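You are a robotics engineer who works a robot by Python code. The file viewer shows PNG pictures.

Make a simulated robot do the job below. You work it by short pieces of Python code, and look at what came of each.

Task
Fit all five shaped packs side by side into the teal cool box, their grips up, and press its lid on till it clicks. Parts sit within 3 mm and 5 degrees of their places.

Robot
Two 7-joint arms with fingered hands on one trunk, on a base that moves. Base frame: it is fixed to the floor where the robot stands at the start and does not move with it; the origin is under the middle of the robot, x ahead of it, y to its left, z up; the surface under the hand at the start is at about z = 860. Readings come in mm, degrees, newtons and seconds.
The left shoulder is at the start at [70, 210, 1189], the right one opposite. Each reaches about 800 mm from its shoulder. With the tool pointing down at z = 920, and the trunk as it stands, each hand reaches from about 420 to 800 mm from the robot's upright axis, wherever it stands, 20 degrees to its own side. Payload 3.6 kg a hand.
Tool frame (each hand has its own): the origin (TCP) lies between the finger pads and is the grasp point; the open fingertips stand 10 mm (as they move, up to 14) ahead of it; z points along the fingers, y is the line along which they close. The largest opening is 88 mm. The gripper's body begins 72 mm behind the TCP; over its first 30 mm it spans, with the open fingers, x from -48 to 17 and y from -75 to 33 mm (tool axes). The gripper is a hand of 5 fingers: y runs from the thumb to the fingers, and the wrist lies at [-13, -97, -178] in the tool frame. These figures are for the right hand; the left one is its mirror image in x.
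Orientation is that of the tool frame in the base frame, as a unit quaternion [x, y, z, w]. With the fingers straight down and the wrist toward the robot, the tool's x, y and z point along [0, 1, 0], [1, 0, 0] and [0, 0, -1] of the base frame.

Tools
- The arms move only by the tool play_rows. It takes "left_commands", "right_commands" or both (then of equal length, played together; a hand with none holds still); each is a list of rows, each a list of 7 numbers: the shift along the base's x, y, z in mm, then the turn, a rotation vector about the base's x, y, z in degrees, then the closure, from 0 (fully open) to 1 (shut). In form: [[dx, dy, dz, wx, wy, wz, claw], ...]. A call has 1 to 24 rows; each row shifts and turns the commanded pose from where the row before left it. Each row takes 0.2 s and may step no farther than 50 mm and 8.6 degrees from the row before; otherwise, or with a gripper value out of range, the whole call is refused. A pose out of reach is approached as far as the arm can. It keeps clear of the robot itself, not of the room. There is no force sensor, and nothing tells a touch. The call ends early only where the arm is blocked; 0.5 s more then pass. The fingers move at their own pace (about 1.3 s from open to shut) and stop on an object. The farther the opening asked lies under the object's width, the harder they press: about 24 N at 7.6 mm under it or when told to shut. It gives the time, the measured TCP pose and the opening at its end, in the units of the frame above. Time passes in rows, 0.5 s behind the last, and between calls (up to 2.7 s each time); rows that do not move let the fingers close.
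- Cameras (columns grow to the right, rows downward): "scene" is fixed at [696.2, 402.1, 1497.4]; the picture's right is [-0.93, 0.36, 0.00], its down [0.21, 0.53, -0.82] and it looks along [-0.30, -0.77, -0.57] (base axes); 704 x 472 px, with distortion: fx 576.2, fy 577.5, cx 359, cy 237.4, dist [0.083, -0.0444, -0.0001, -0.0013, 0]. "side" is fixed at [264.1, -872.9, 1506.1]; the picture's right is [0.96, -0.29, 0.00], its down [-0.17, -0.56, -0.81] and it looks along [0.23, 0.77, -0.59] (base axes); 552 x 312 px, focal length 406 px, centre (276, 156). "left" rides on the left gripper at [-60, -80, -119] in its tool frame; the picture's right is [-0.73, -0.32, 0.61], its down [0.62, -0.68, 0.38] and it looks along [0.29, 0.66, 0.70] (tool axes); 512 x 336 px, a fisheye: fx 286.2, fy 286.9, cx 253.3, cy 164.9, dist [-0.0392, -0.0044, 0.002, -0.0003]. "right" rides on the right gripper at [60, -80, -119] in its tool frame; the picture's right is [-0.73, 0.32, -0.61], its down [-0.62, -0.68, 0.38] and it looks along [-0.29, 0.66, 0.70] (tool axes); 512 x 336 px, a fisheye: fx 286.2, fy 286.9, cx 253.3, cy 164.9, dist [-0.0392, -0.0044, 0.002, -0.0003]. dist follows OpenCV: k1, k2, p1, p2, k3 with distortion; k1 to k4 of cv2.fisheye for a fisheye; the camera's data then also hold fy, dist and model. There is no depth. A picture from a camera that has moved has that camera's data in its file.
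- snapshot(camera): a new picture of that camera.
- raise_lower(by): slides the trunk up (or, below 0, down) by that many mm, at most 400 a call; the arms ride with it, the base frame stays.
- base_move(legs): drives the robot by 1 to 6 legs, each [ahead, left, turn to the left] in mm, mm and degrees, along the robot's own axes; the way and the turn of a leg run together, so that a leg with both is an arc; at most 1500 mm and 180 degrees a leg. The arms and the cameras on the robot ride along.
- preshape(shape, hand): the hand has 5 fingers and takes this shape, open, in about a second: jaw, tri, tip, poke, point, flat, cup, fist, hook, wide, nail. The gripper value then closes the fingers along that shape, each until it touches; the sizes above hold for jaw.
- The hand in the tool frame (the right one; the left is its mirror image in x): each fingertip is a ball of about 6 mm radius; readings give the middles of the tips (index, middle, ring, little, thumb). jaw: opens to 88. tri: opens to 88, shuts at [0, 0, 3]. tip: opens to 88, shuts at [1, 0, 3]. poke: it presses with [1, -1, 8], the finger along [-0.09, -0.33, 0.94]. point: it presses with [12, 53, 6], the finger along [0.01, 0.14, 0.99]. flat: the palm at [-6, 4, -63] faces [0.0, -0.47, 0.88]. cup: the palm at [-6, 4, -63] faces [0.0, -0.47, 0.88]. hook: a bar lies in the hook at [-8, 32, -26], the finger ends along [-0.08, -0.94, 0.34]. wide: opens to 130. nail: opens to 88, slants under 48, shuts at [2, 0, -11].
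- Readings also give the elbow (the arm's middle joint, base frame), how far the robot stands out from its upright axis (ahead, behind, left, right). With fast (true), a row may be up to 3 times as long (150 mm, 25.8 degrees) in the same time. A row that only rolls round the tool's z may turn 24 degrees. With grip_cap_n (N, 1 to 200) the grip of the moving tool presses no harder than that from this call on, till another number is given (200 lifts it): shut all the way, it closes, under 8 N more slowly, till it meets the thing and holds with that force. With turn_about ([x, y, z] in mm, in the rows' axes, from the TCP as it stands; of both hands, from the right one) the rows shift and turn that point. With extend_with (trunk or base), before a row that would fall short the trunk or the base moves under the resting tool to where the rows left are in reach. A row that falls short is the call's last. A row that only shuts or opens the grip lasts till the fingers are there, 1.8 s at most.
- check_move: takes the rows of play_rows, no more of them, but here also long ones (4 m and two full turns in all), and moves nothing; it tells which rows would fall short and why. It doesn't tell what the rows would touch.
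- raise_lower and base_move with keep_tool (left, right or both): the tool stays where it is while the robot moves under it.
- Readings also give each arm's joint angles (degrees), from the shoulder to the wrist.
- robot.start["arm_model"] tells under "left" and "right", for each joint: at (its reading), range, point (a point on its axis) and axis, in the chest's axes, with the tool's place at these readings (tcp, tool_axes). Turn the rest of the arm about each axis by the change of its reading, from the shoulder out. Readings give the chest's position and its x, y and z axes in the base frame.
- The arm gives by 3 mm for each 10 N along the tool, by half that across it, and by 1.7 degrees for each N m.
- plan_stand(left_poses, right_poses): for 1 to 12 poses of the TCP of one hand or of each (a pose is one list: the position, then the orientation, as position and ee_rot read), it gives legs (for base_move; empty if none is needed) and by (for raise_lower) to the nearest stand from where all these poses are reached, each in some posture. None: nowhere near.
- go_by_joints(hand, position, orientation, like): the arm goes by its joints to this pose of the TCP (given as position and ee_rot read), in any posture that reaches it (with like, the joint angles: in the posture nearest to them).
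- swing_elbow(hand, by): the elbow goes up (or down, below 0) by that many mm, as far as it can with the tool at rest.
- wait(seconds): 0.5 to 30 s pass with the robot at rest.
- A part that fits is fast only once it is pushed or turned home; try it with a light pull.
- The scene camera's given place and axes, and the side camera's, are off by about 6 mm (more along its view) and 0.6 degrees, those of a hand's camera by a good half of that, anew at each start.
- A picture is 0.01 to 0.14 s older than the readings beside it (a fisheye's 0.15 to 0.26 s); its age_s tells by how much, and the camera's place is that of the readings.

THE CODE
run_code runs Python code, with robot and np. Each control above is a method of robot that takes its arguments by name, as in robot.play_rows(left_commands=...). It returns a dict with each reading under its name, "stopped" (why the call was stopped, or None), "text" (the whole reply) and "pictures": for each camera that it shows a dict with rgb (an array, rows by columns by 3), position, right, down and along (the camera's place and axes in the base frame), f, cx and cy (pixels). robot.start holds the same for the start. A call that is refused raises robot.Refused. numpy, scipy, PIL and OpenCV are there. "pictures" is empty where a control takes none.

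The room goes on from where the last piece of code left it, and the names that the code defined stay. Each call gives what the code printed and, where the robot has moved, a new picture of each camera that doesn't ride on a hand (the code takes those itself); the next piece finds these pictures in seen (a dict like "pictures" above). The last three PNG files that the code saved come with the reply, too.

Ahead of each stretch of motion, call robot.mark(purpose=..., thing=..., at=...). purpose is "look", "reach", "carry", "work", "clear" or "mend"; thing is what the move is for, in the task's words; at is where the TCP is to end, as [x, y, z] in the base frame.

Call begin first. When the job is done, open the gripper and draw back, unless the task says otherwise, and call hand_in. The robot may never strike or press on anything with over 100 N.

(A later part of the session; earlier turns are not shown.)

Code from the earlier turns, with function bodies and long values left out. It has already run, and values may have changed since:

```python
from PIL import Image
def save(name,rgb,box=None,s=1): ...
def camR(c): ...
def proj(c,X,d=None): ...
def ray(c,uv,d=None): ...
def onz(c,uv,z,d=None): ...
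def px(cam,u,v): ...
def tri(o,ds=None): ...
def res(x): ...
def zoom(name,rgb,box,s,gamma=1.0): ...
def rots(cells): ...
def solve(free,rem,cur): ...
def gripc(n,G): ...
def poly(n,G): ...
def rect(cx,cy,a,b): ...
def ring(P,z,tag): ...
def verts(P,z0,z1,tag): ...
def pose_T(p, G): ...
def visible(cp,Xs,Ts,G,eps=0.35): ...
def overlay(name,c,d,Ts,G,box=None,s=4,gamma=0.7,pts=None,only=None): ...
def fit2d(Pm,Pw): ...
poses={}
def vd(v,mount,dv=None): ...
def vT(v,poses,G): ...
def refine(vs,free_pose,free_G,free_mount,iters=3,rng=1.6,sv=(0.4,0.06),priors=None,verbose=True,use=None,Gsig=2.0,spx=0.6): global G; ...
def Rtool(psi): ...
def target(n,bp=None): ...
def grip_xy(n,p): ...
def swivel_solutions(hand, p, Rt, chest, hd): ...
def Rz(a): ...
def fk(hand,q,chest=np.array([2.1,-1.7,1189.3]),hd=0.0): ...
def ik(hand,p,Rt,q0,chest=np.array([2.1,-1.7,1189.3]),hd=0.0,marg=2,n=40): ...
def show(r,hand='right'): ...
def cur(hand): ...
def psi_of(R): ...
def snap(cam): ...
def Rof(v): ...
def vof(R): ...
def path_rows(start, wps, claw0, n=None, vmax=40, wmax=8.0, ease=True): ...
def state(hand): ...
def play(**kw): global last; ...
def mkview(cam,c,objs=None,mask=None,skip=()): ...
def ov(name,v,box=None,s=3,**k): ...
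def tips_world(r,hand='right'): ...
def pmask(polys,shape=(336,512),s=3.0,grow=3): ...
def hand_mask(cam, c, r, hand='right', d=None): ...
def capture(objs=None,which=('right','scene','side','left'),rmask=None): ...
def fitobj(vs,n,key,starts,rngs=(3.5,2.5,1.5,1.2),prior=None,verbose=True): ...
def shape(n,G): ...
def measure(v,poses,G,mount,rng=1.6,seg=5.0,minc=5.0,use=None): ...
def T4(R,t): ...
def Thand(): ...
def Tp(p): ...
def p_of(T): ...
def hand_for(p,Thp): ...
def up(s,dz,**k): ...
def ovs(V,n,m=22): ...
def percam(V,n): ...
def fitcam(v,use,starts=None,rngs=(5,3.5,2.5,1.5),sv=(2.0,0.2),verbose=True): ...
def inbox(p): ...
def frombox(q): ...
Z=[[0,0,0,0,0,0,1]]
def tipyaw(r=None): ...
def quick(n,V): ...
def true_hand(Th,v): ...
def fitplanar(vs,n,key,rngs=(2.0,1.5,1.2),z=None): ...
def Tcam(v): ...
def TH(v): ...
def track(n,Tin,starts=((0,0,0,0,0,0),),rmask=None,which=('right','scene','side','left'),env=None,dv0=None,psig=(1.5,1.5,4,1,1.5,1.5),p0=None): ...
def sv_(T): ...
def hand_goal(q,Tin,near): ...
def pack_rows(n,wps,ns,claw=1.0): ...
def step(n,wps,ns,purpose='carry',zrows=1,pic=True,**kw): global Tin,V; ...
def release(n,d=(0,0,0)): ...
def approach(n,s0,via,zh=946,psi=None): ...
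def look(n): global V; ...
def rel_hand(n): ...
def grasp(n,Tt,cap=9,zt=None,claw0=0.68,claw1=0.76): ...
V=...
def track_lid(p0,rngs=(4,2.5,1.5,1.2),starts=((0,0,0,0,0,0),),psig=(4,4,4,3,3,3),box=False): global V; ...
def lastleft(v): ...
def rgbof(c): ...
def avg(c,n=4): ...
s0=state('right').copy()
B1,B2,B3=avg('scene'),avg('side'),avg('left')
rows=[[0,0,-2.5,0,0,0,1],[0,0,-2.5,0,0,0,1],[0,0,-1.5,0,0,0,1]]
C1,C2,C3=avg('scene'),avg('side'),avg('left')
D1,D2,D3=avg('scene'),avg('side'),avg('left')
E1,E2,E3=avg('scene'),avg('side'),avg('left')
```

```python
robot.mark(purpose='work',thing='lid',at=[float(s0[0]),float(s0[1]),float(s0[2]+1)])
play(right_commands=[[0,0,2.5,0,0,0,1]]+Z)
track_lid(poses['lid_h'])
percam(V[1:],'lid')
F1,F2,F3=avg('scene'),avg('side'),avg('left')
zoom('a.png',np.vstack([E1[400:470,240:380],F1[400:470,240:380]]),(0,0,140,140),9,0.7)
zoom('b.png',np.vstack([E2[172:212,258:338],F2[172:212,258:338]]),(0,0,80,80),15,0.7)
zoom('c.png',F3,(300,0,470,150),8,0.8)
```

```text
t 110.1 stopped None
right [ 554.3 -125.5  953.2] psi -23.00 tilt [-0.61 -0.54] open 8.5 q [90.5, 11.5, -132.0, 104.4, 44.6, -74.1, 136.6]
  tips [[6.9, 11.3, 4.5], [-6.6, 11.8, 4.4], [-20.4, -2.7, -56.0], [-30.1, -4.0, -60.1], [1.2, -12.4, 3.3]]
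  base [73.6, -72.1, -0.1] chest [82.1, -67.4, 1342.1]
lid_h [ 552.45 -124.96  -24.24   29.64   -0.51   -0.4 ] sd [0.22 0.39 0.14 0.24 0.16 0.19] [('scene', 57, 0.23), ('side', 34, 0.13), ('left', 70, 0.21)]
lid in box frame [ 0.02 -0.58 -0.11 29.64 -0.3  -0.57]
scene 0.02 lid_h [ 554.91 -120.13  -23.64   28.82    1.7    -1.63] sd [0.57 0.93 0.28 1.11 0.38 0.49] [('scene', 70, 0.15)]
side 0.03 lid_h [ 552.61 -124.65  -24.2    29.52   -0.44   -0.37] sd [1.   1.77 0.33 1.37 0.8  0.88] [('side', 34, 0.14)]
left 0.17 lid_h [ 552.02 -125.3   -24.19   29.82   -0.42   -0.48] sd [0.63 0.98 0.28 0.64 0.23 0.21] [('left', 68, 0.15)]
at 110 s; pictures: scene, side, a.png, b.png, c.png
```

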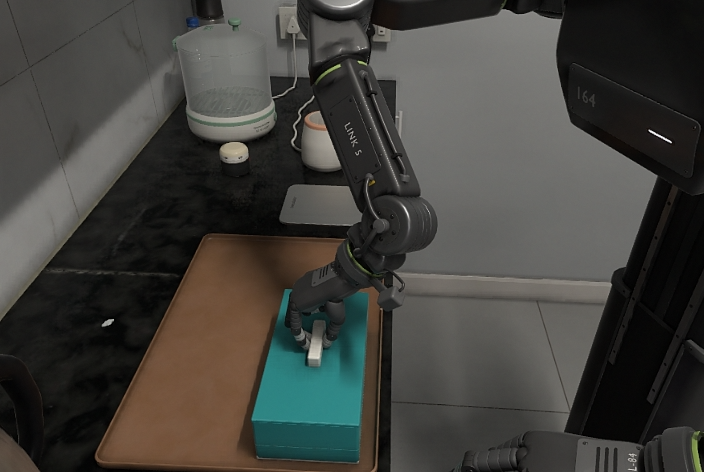

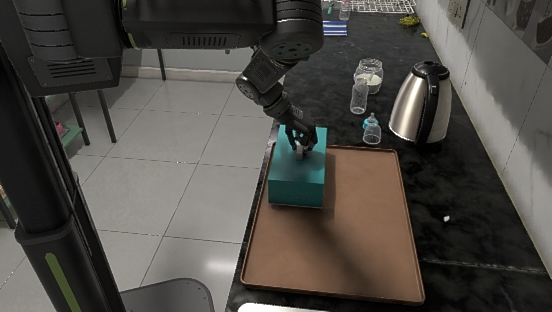

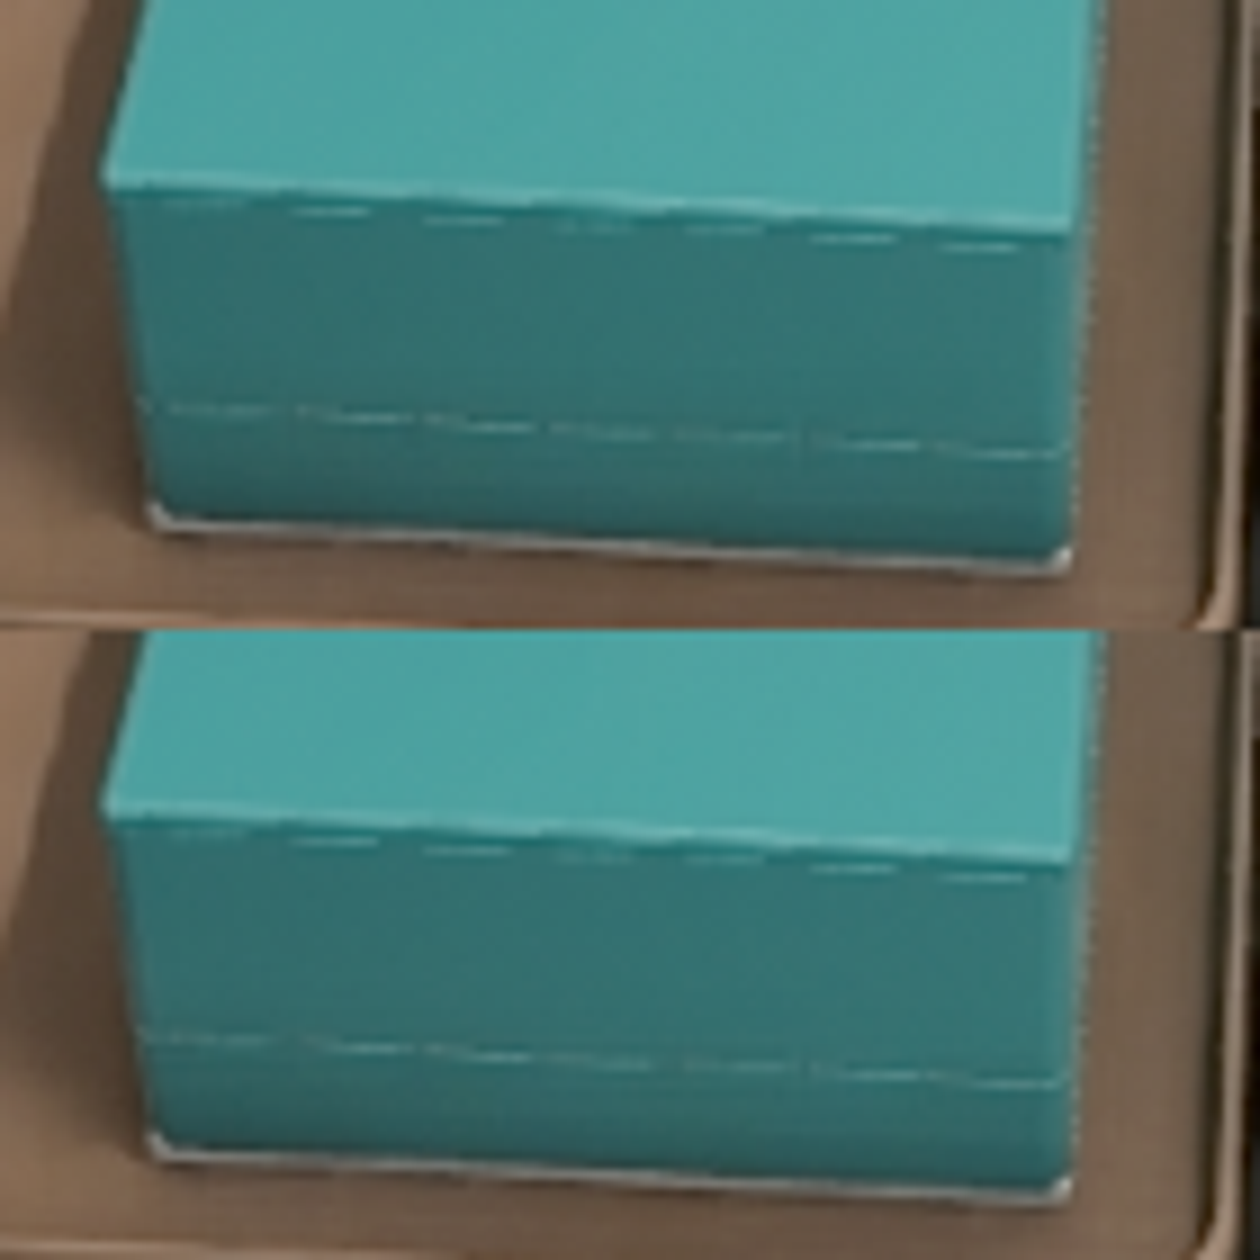

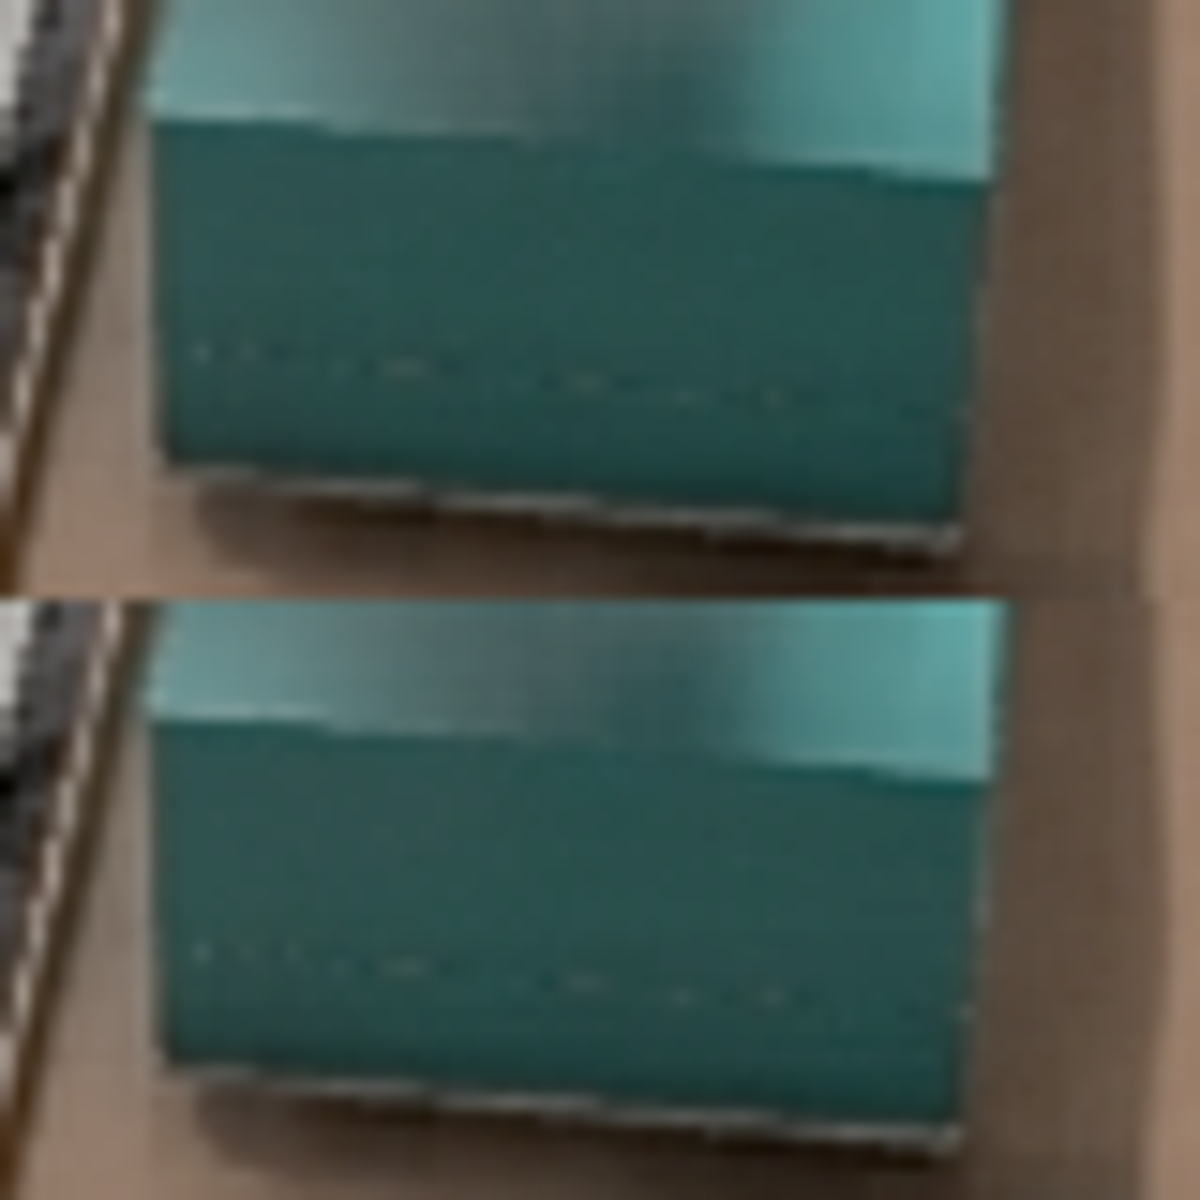

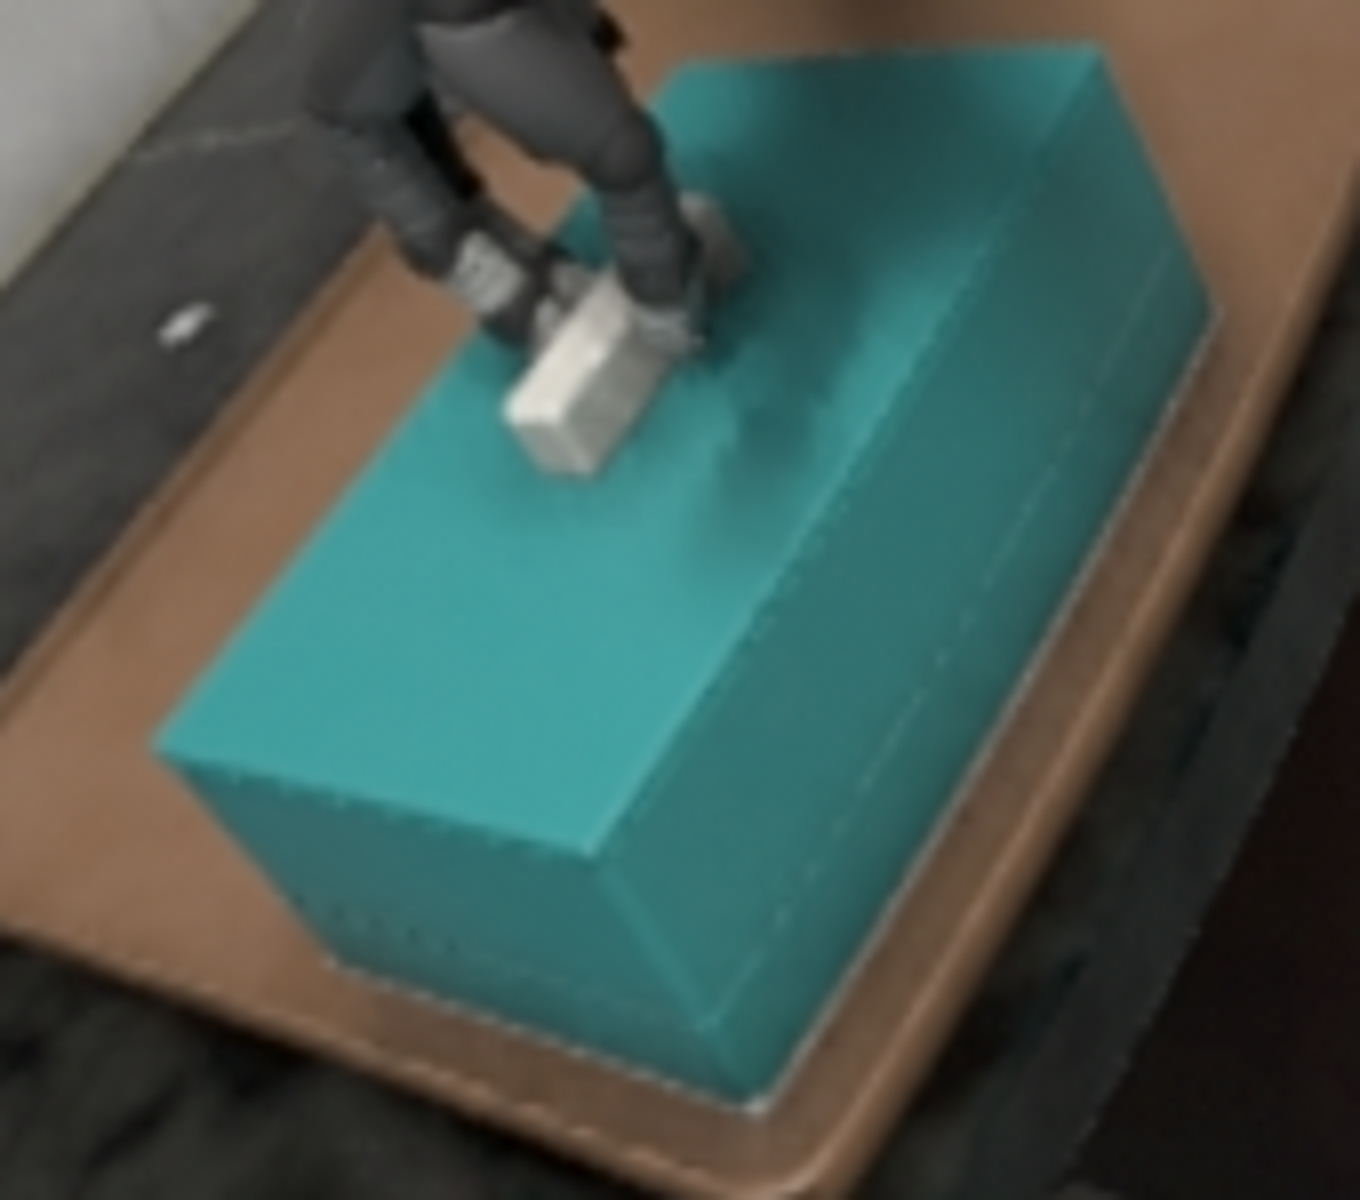

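```python
s=state('right')
wps=[[s[0],s[1],s[2]+35,s[3],0,0,0.45],[s[0]-15,s[1]-35,s[2]+100,s[3],0,0,0.15],[s[0]-40,s[1]-100,s[2]+130,s[3],0,0,0.0]]
rows=[[0,0,0,0,0,0,0.6]]+path_rows(s,wps,0.6)
c=robot.check_move(right_commands=rows)['text'];print(c[:400]);print(len(rows))
if 'every row is in reach' in c:
    robot.mark(purpose='clear',thing='lid',at=[float(x) for x in wps[-1][:3]])
    play(right_commands=rows)
    track_lid(poses['lid_h'])
    percam(V[1:],'lid')
    ovs(V,'lid',14)
```

```text
every row is in reach
right fingertips at the last pose, as now bent (base frame): [[527.0, -224.0, 1082.0], [522.0, -237.0, 1082.0], [502.0, -244.0, 1141.0], [498.0, -253.0, 1146.0], [503.0, -220.0, 1083.0]]
7
t 113.2 stopped None
right [ 515.  -225.4 1086.6] psi -23.00 tilt [ 0.19 -0.29] open 82.5 q [117.8, 32.8, -137.5, 133.4, 51.4, -72.7, 132.2]
  tips [[7.9, 49.3, 3.5], [-7.1, 50.6, 2.6], [-21.2, -5.9, -47.3], [-30.9, -6.3, -52.3], [0.2, -49.8, 1.4]]
  base [73.6, -72.1, -0.1] chest [79.4, -67.8, 1339.2]
lid_h [ 552.57 -124.19  -24.19   29.84   -0.21   -0.2 ] sd [0.16 0.23 0.11 0.17 0.09 0.13] [('scene', 95, 0.13), ('side', 43, 0.21), ('left', 97, 0.08)]
lid in box frame [-0.18  0.18 -0.06 29.84 -0.11 -0.27]
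scene 0.03 lid_h [ 552.42 -123.43  -24.28   30.61   -0.08    0.07] sd [0.3  1.06 0.14 1.05 0.19 0.28] [('scene', 95, 0.08)]
side 0.04 lid_h [ 553.29 -123.97  -24.22   29.51   -0.15   -0.52] sd [0.81 1.39 0.36 1.   0.38 0.71] [('side', 43, 0.13)]
left 0.18 lid_h [ 552.72 -124.12  -24.19   29.83   -0.23   -0.25] sd [0.59 0.92 0.25 0.59 0.19 0.17] [('left', 96, 0.08)]
at 113 s; pictures: scene, side, r.png, f.png
```

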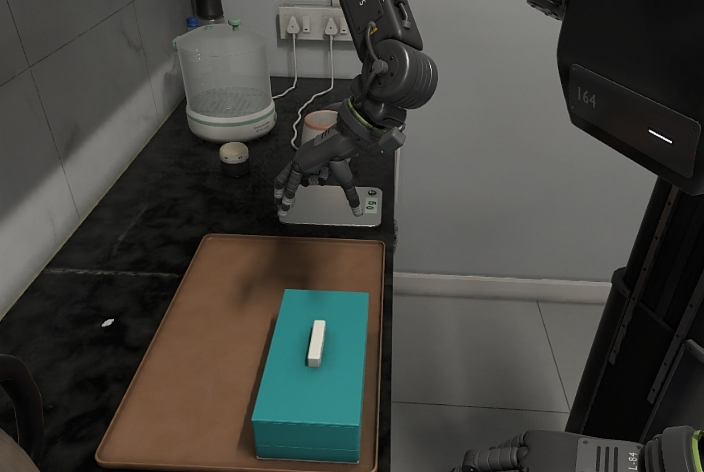

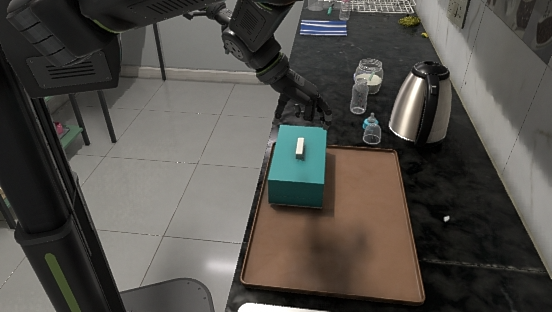

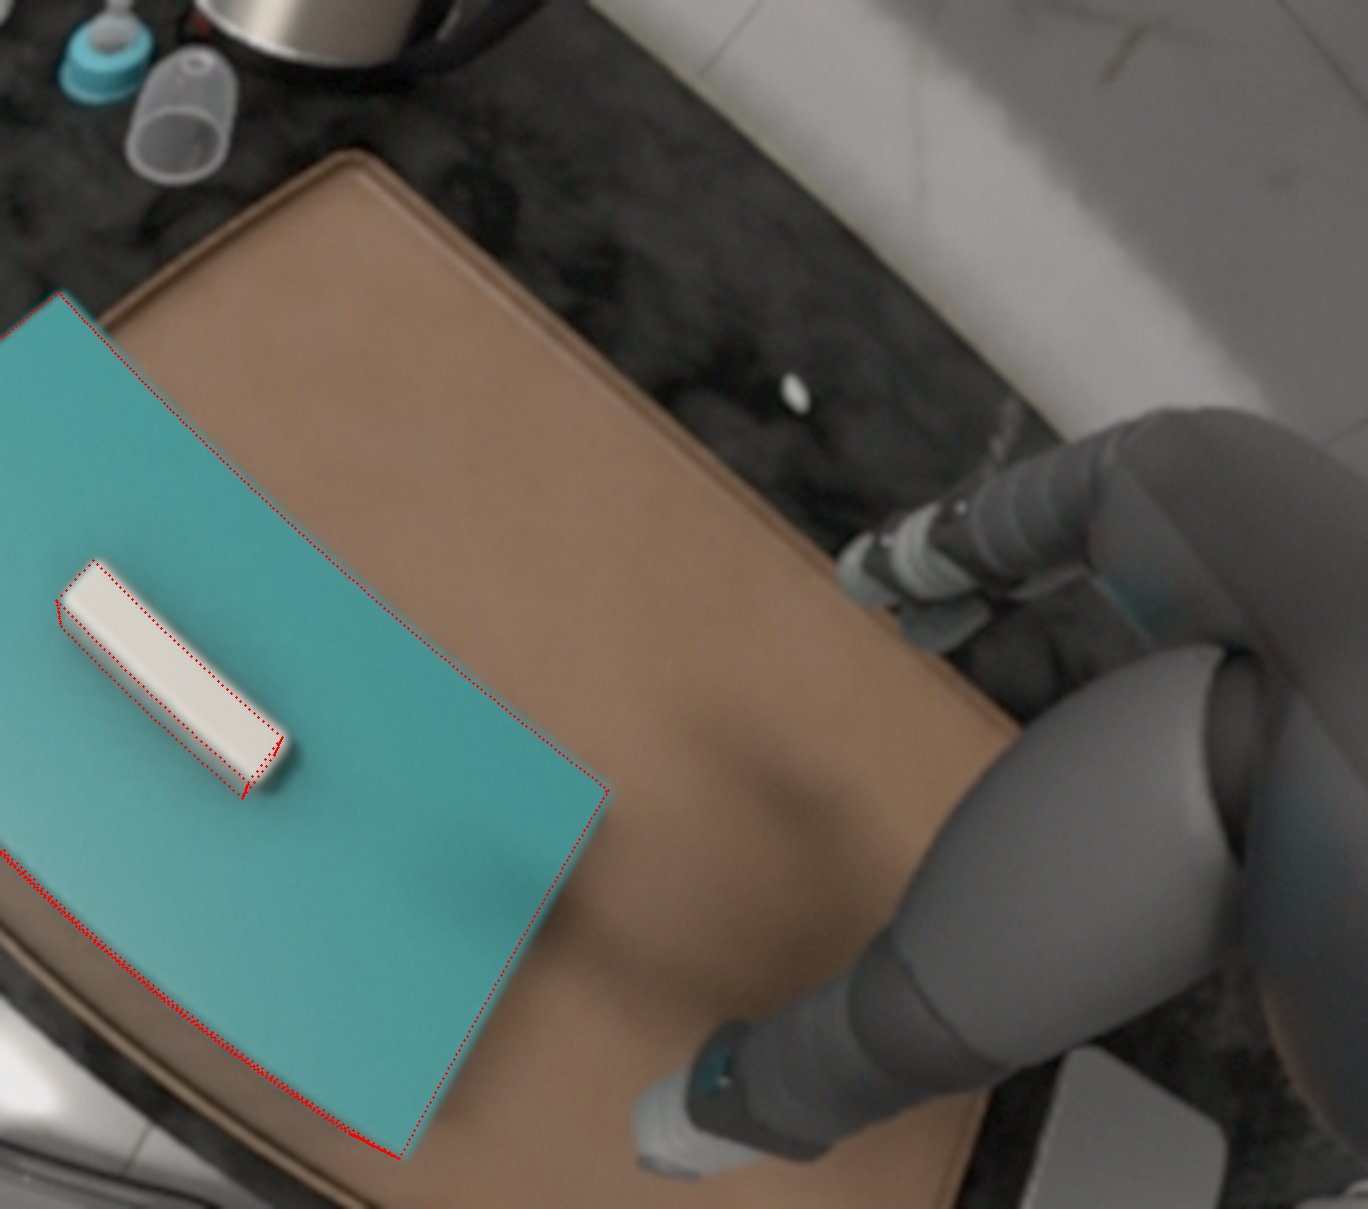

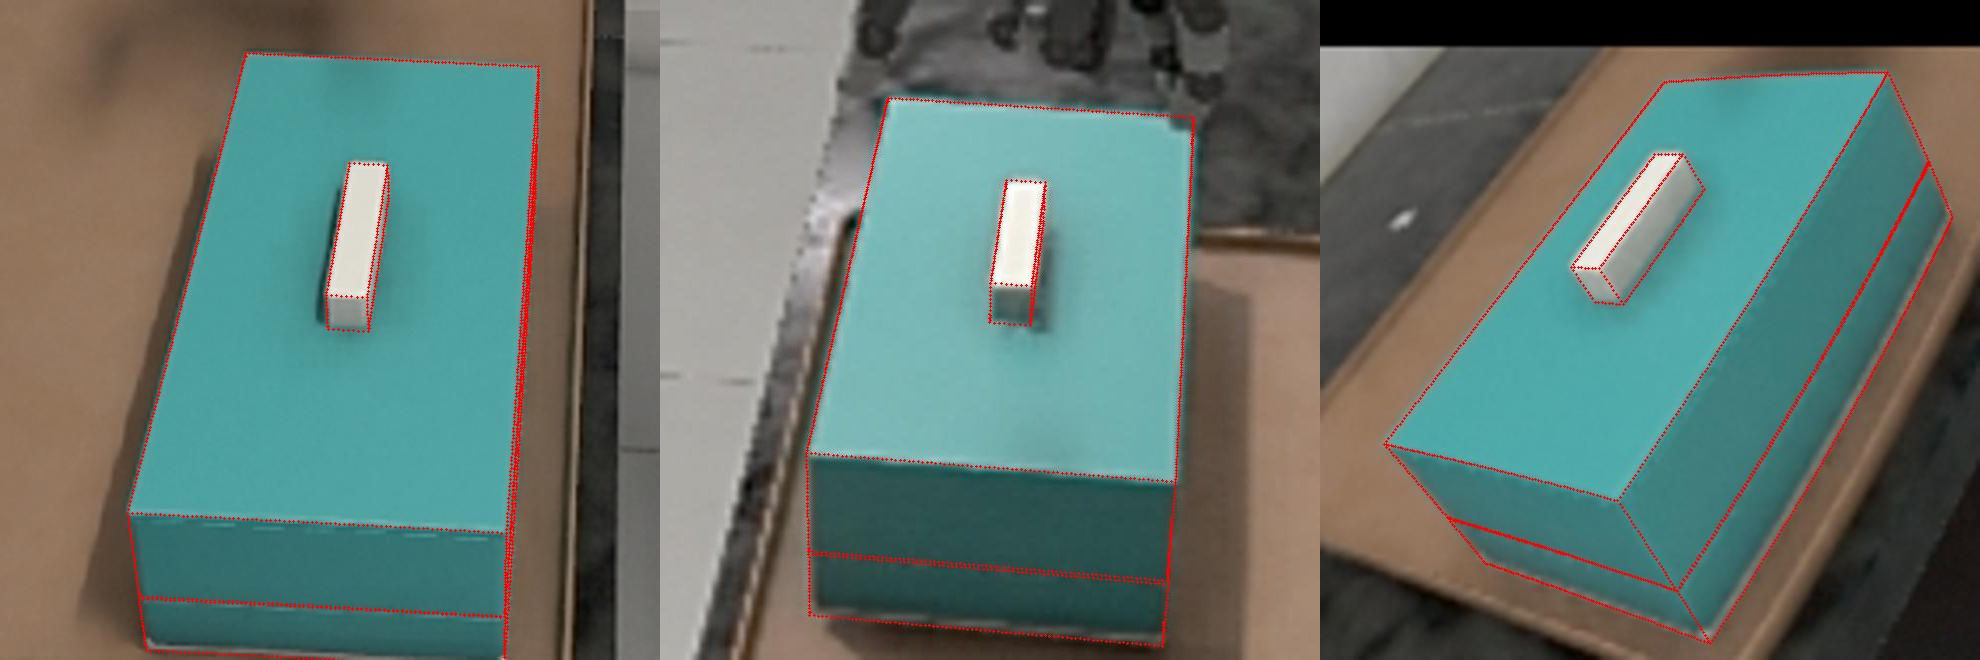

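```python
sp=robot.start['pictures']
Image.fromarray(np.hstack([sp['scene']['rgb'],rgbof('scene')]).astype(np.uint8)).save('a.png')
im=np.hstack([sp['side']['rgb'],rgbof('side')]).astype(np.uint8)
zoom('b.png',im,(0,0,im.shape[1],im.shape[0]),1.7,0.9)
```

```text
at 113 s; pictures: a.png, b.png
```

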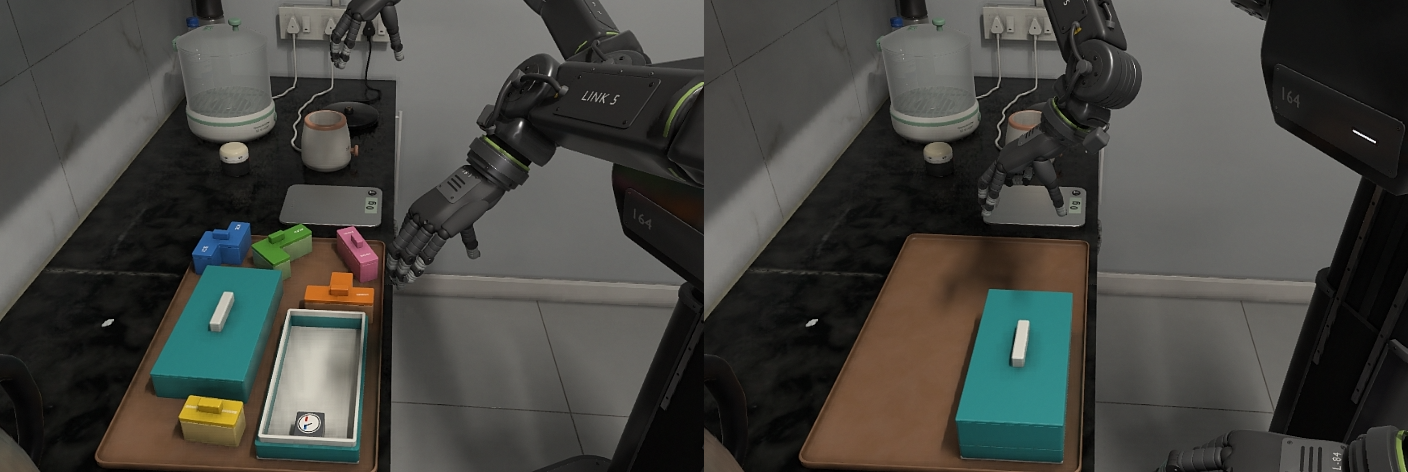

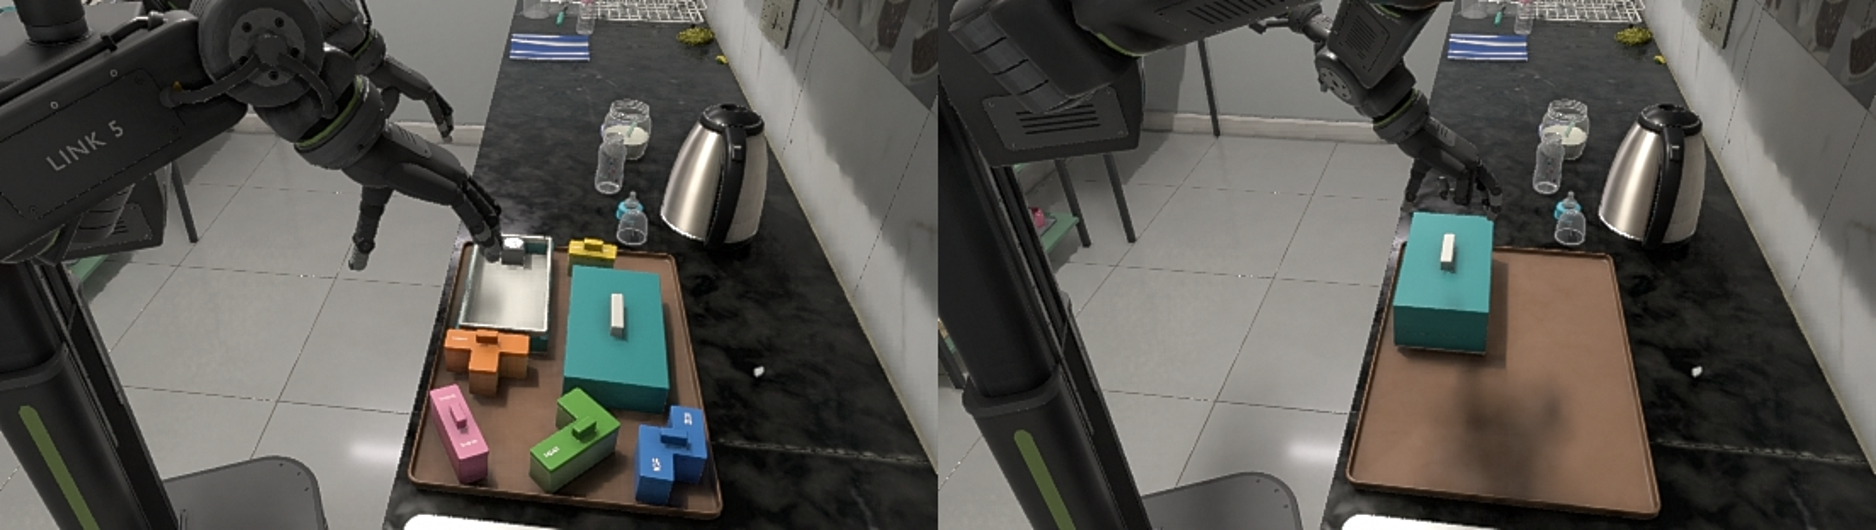

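Request:
hand_in()

```text
Handed in.
```

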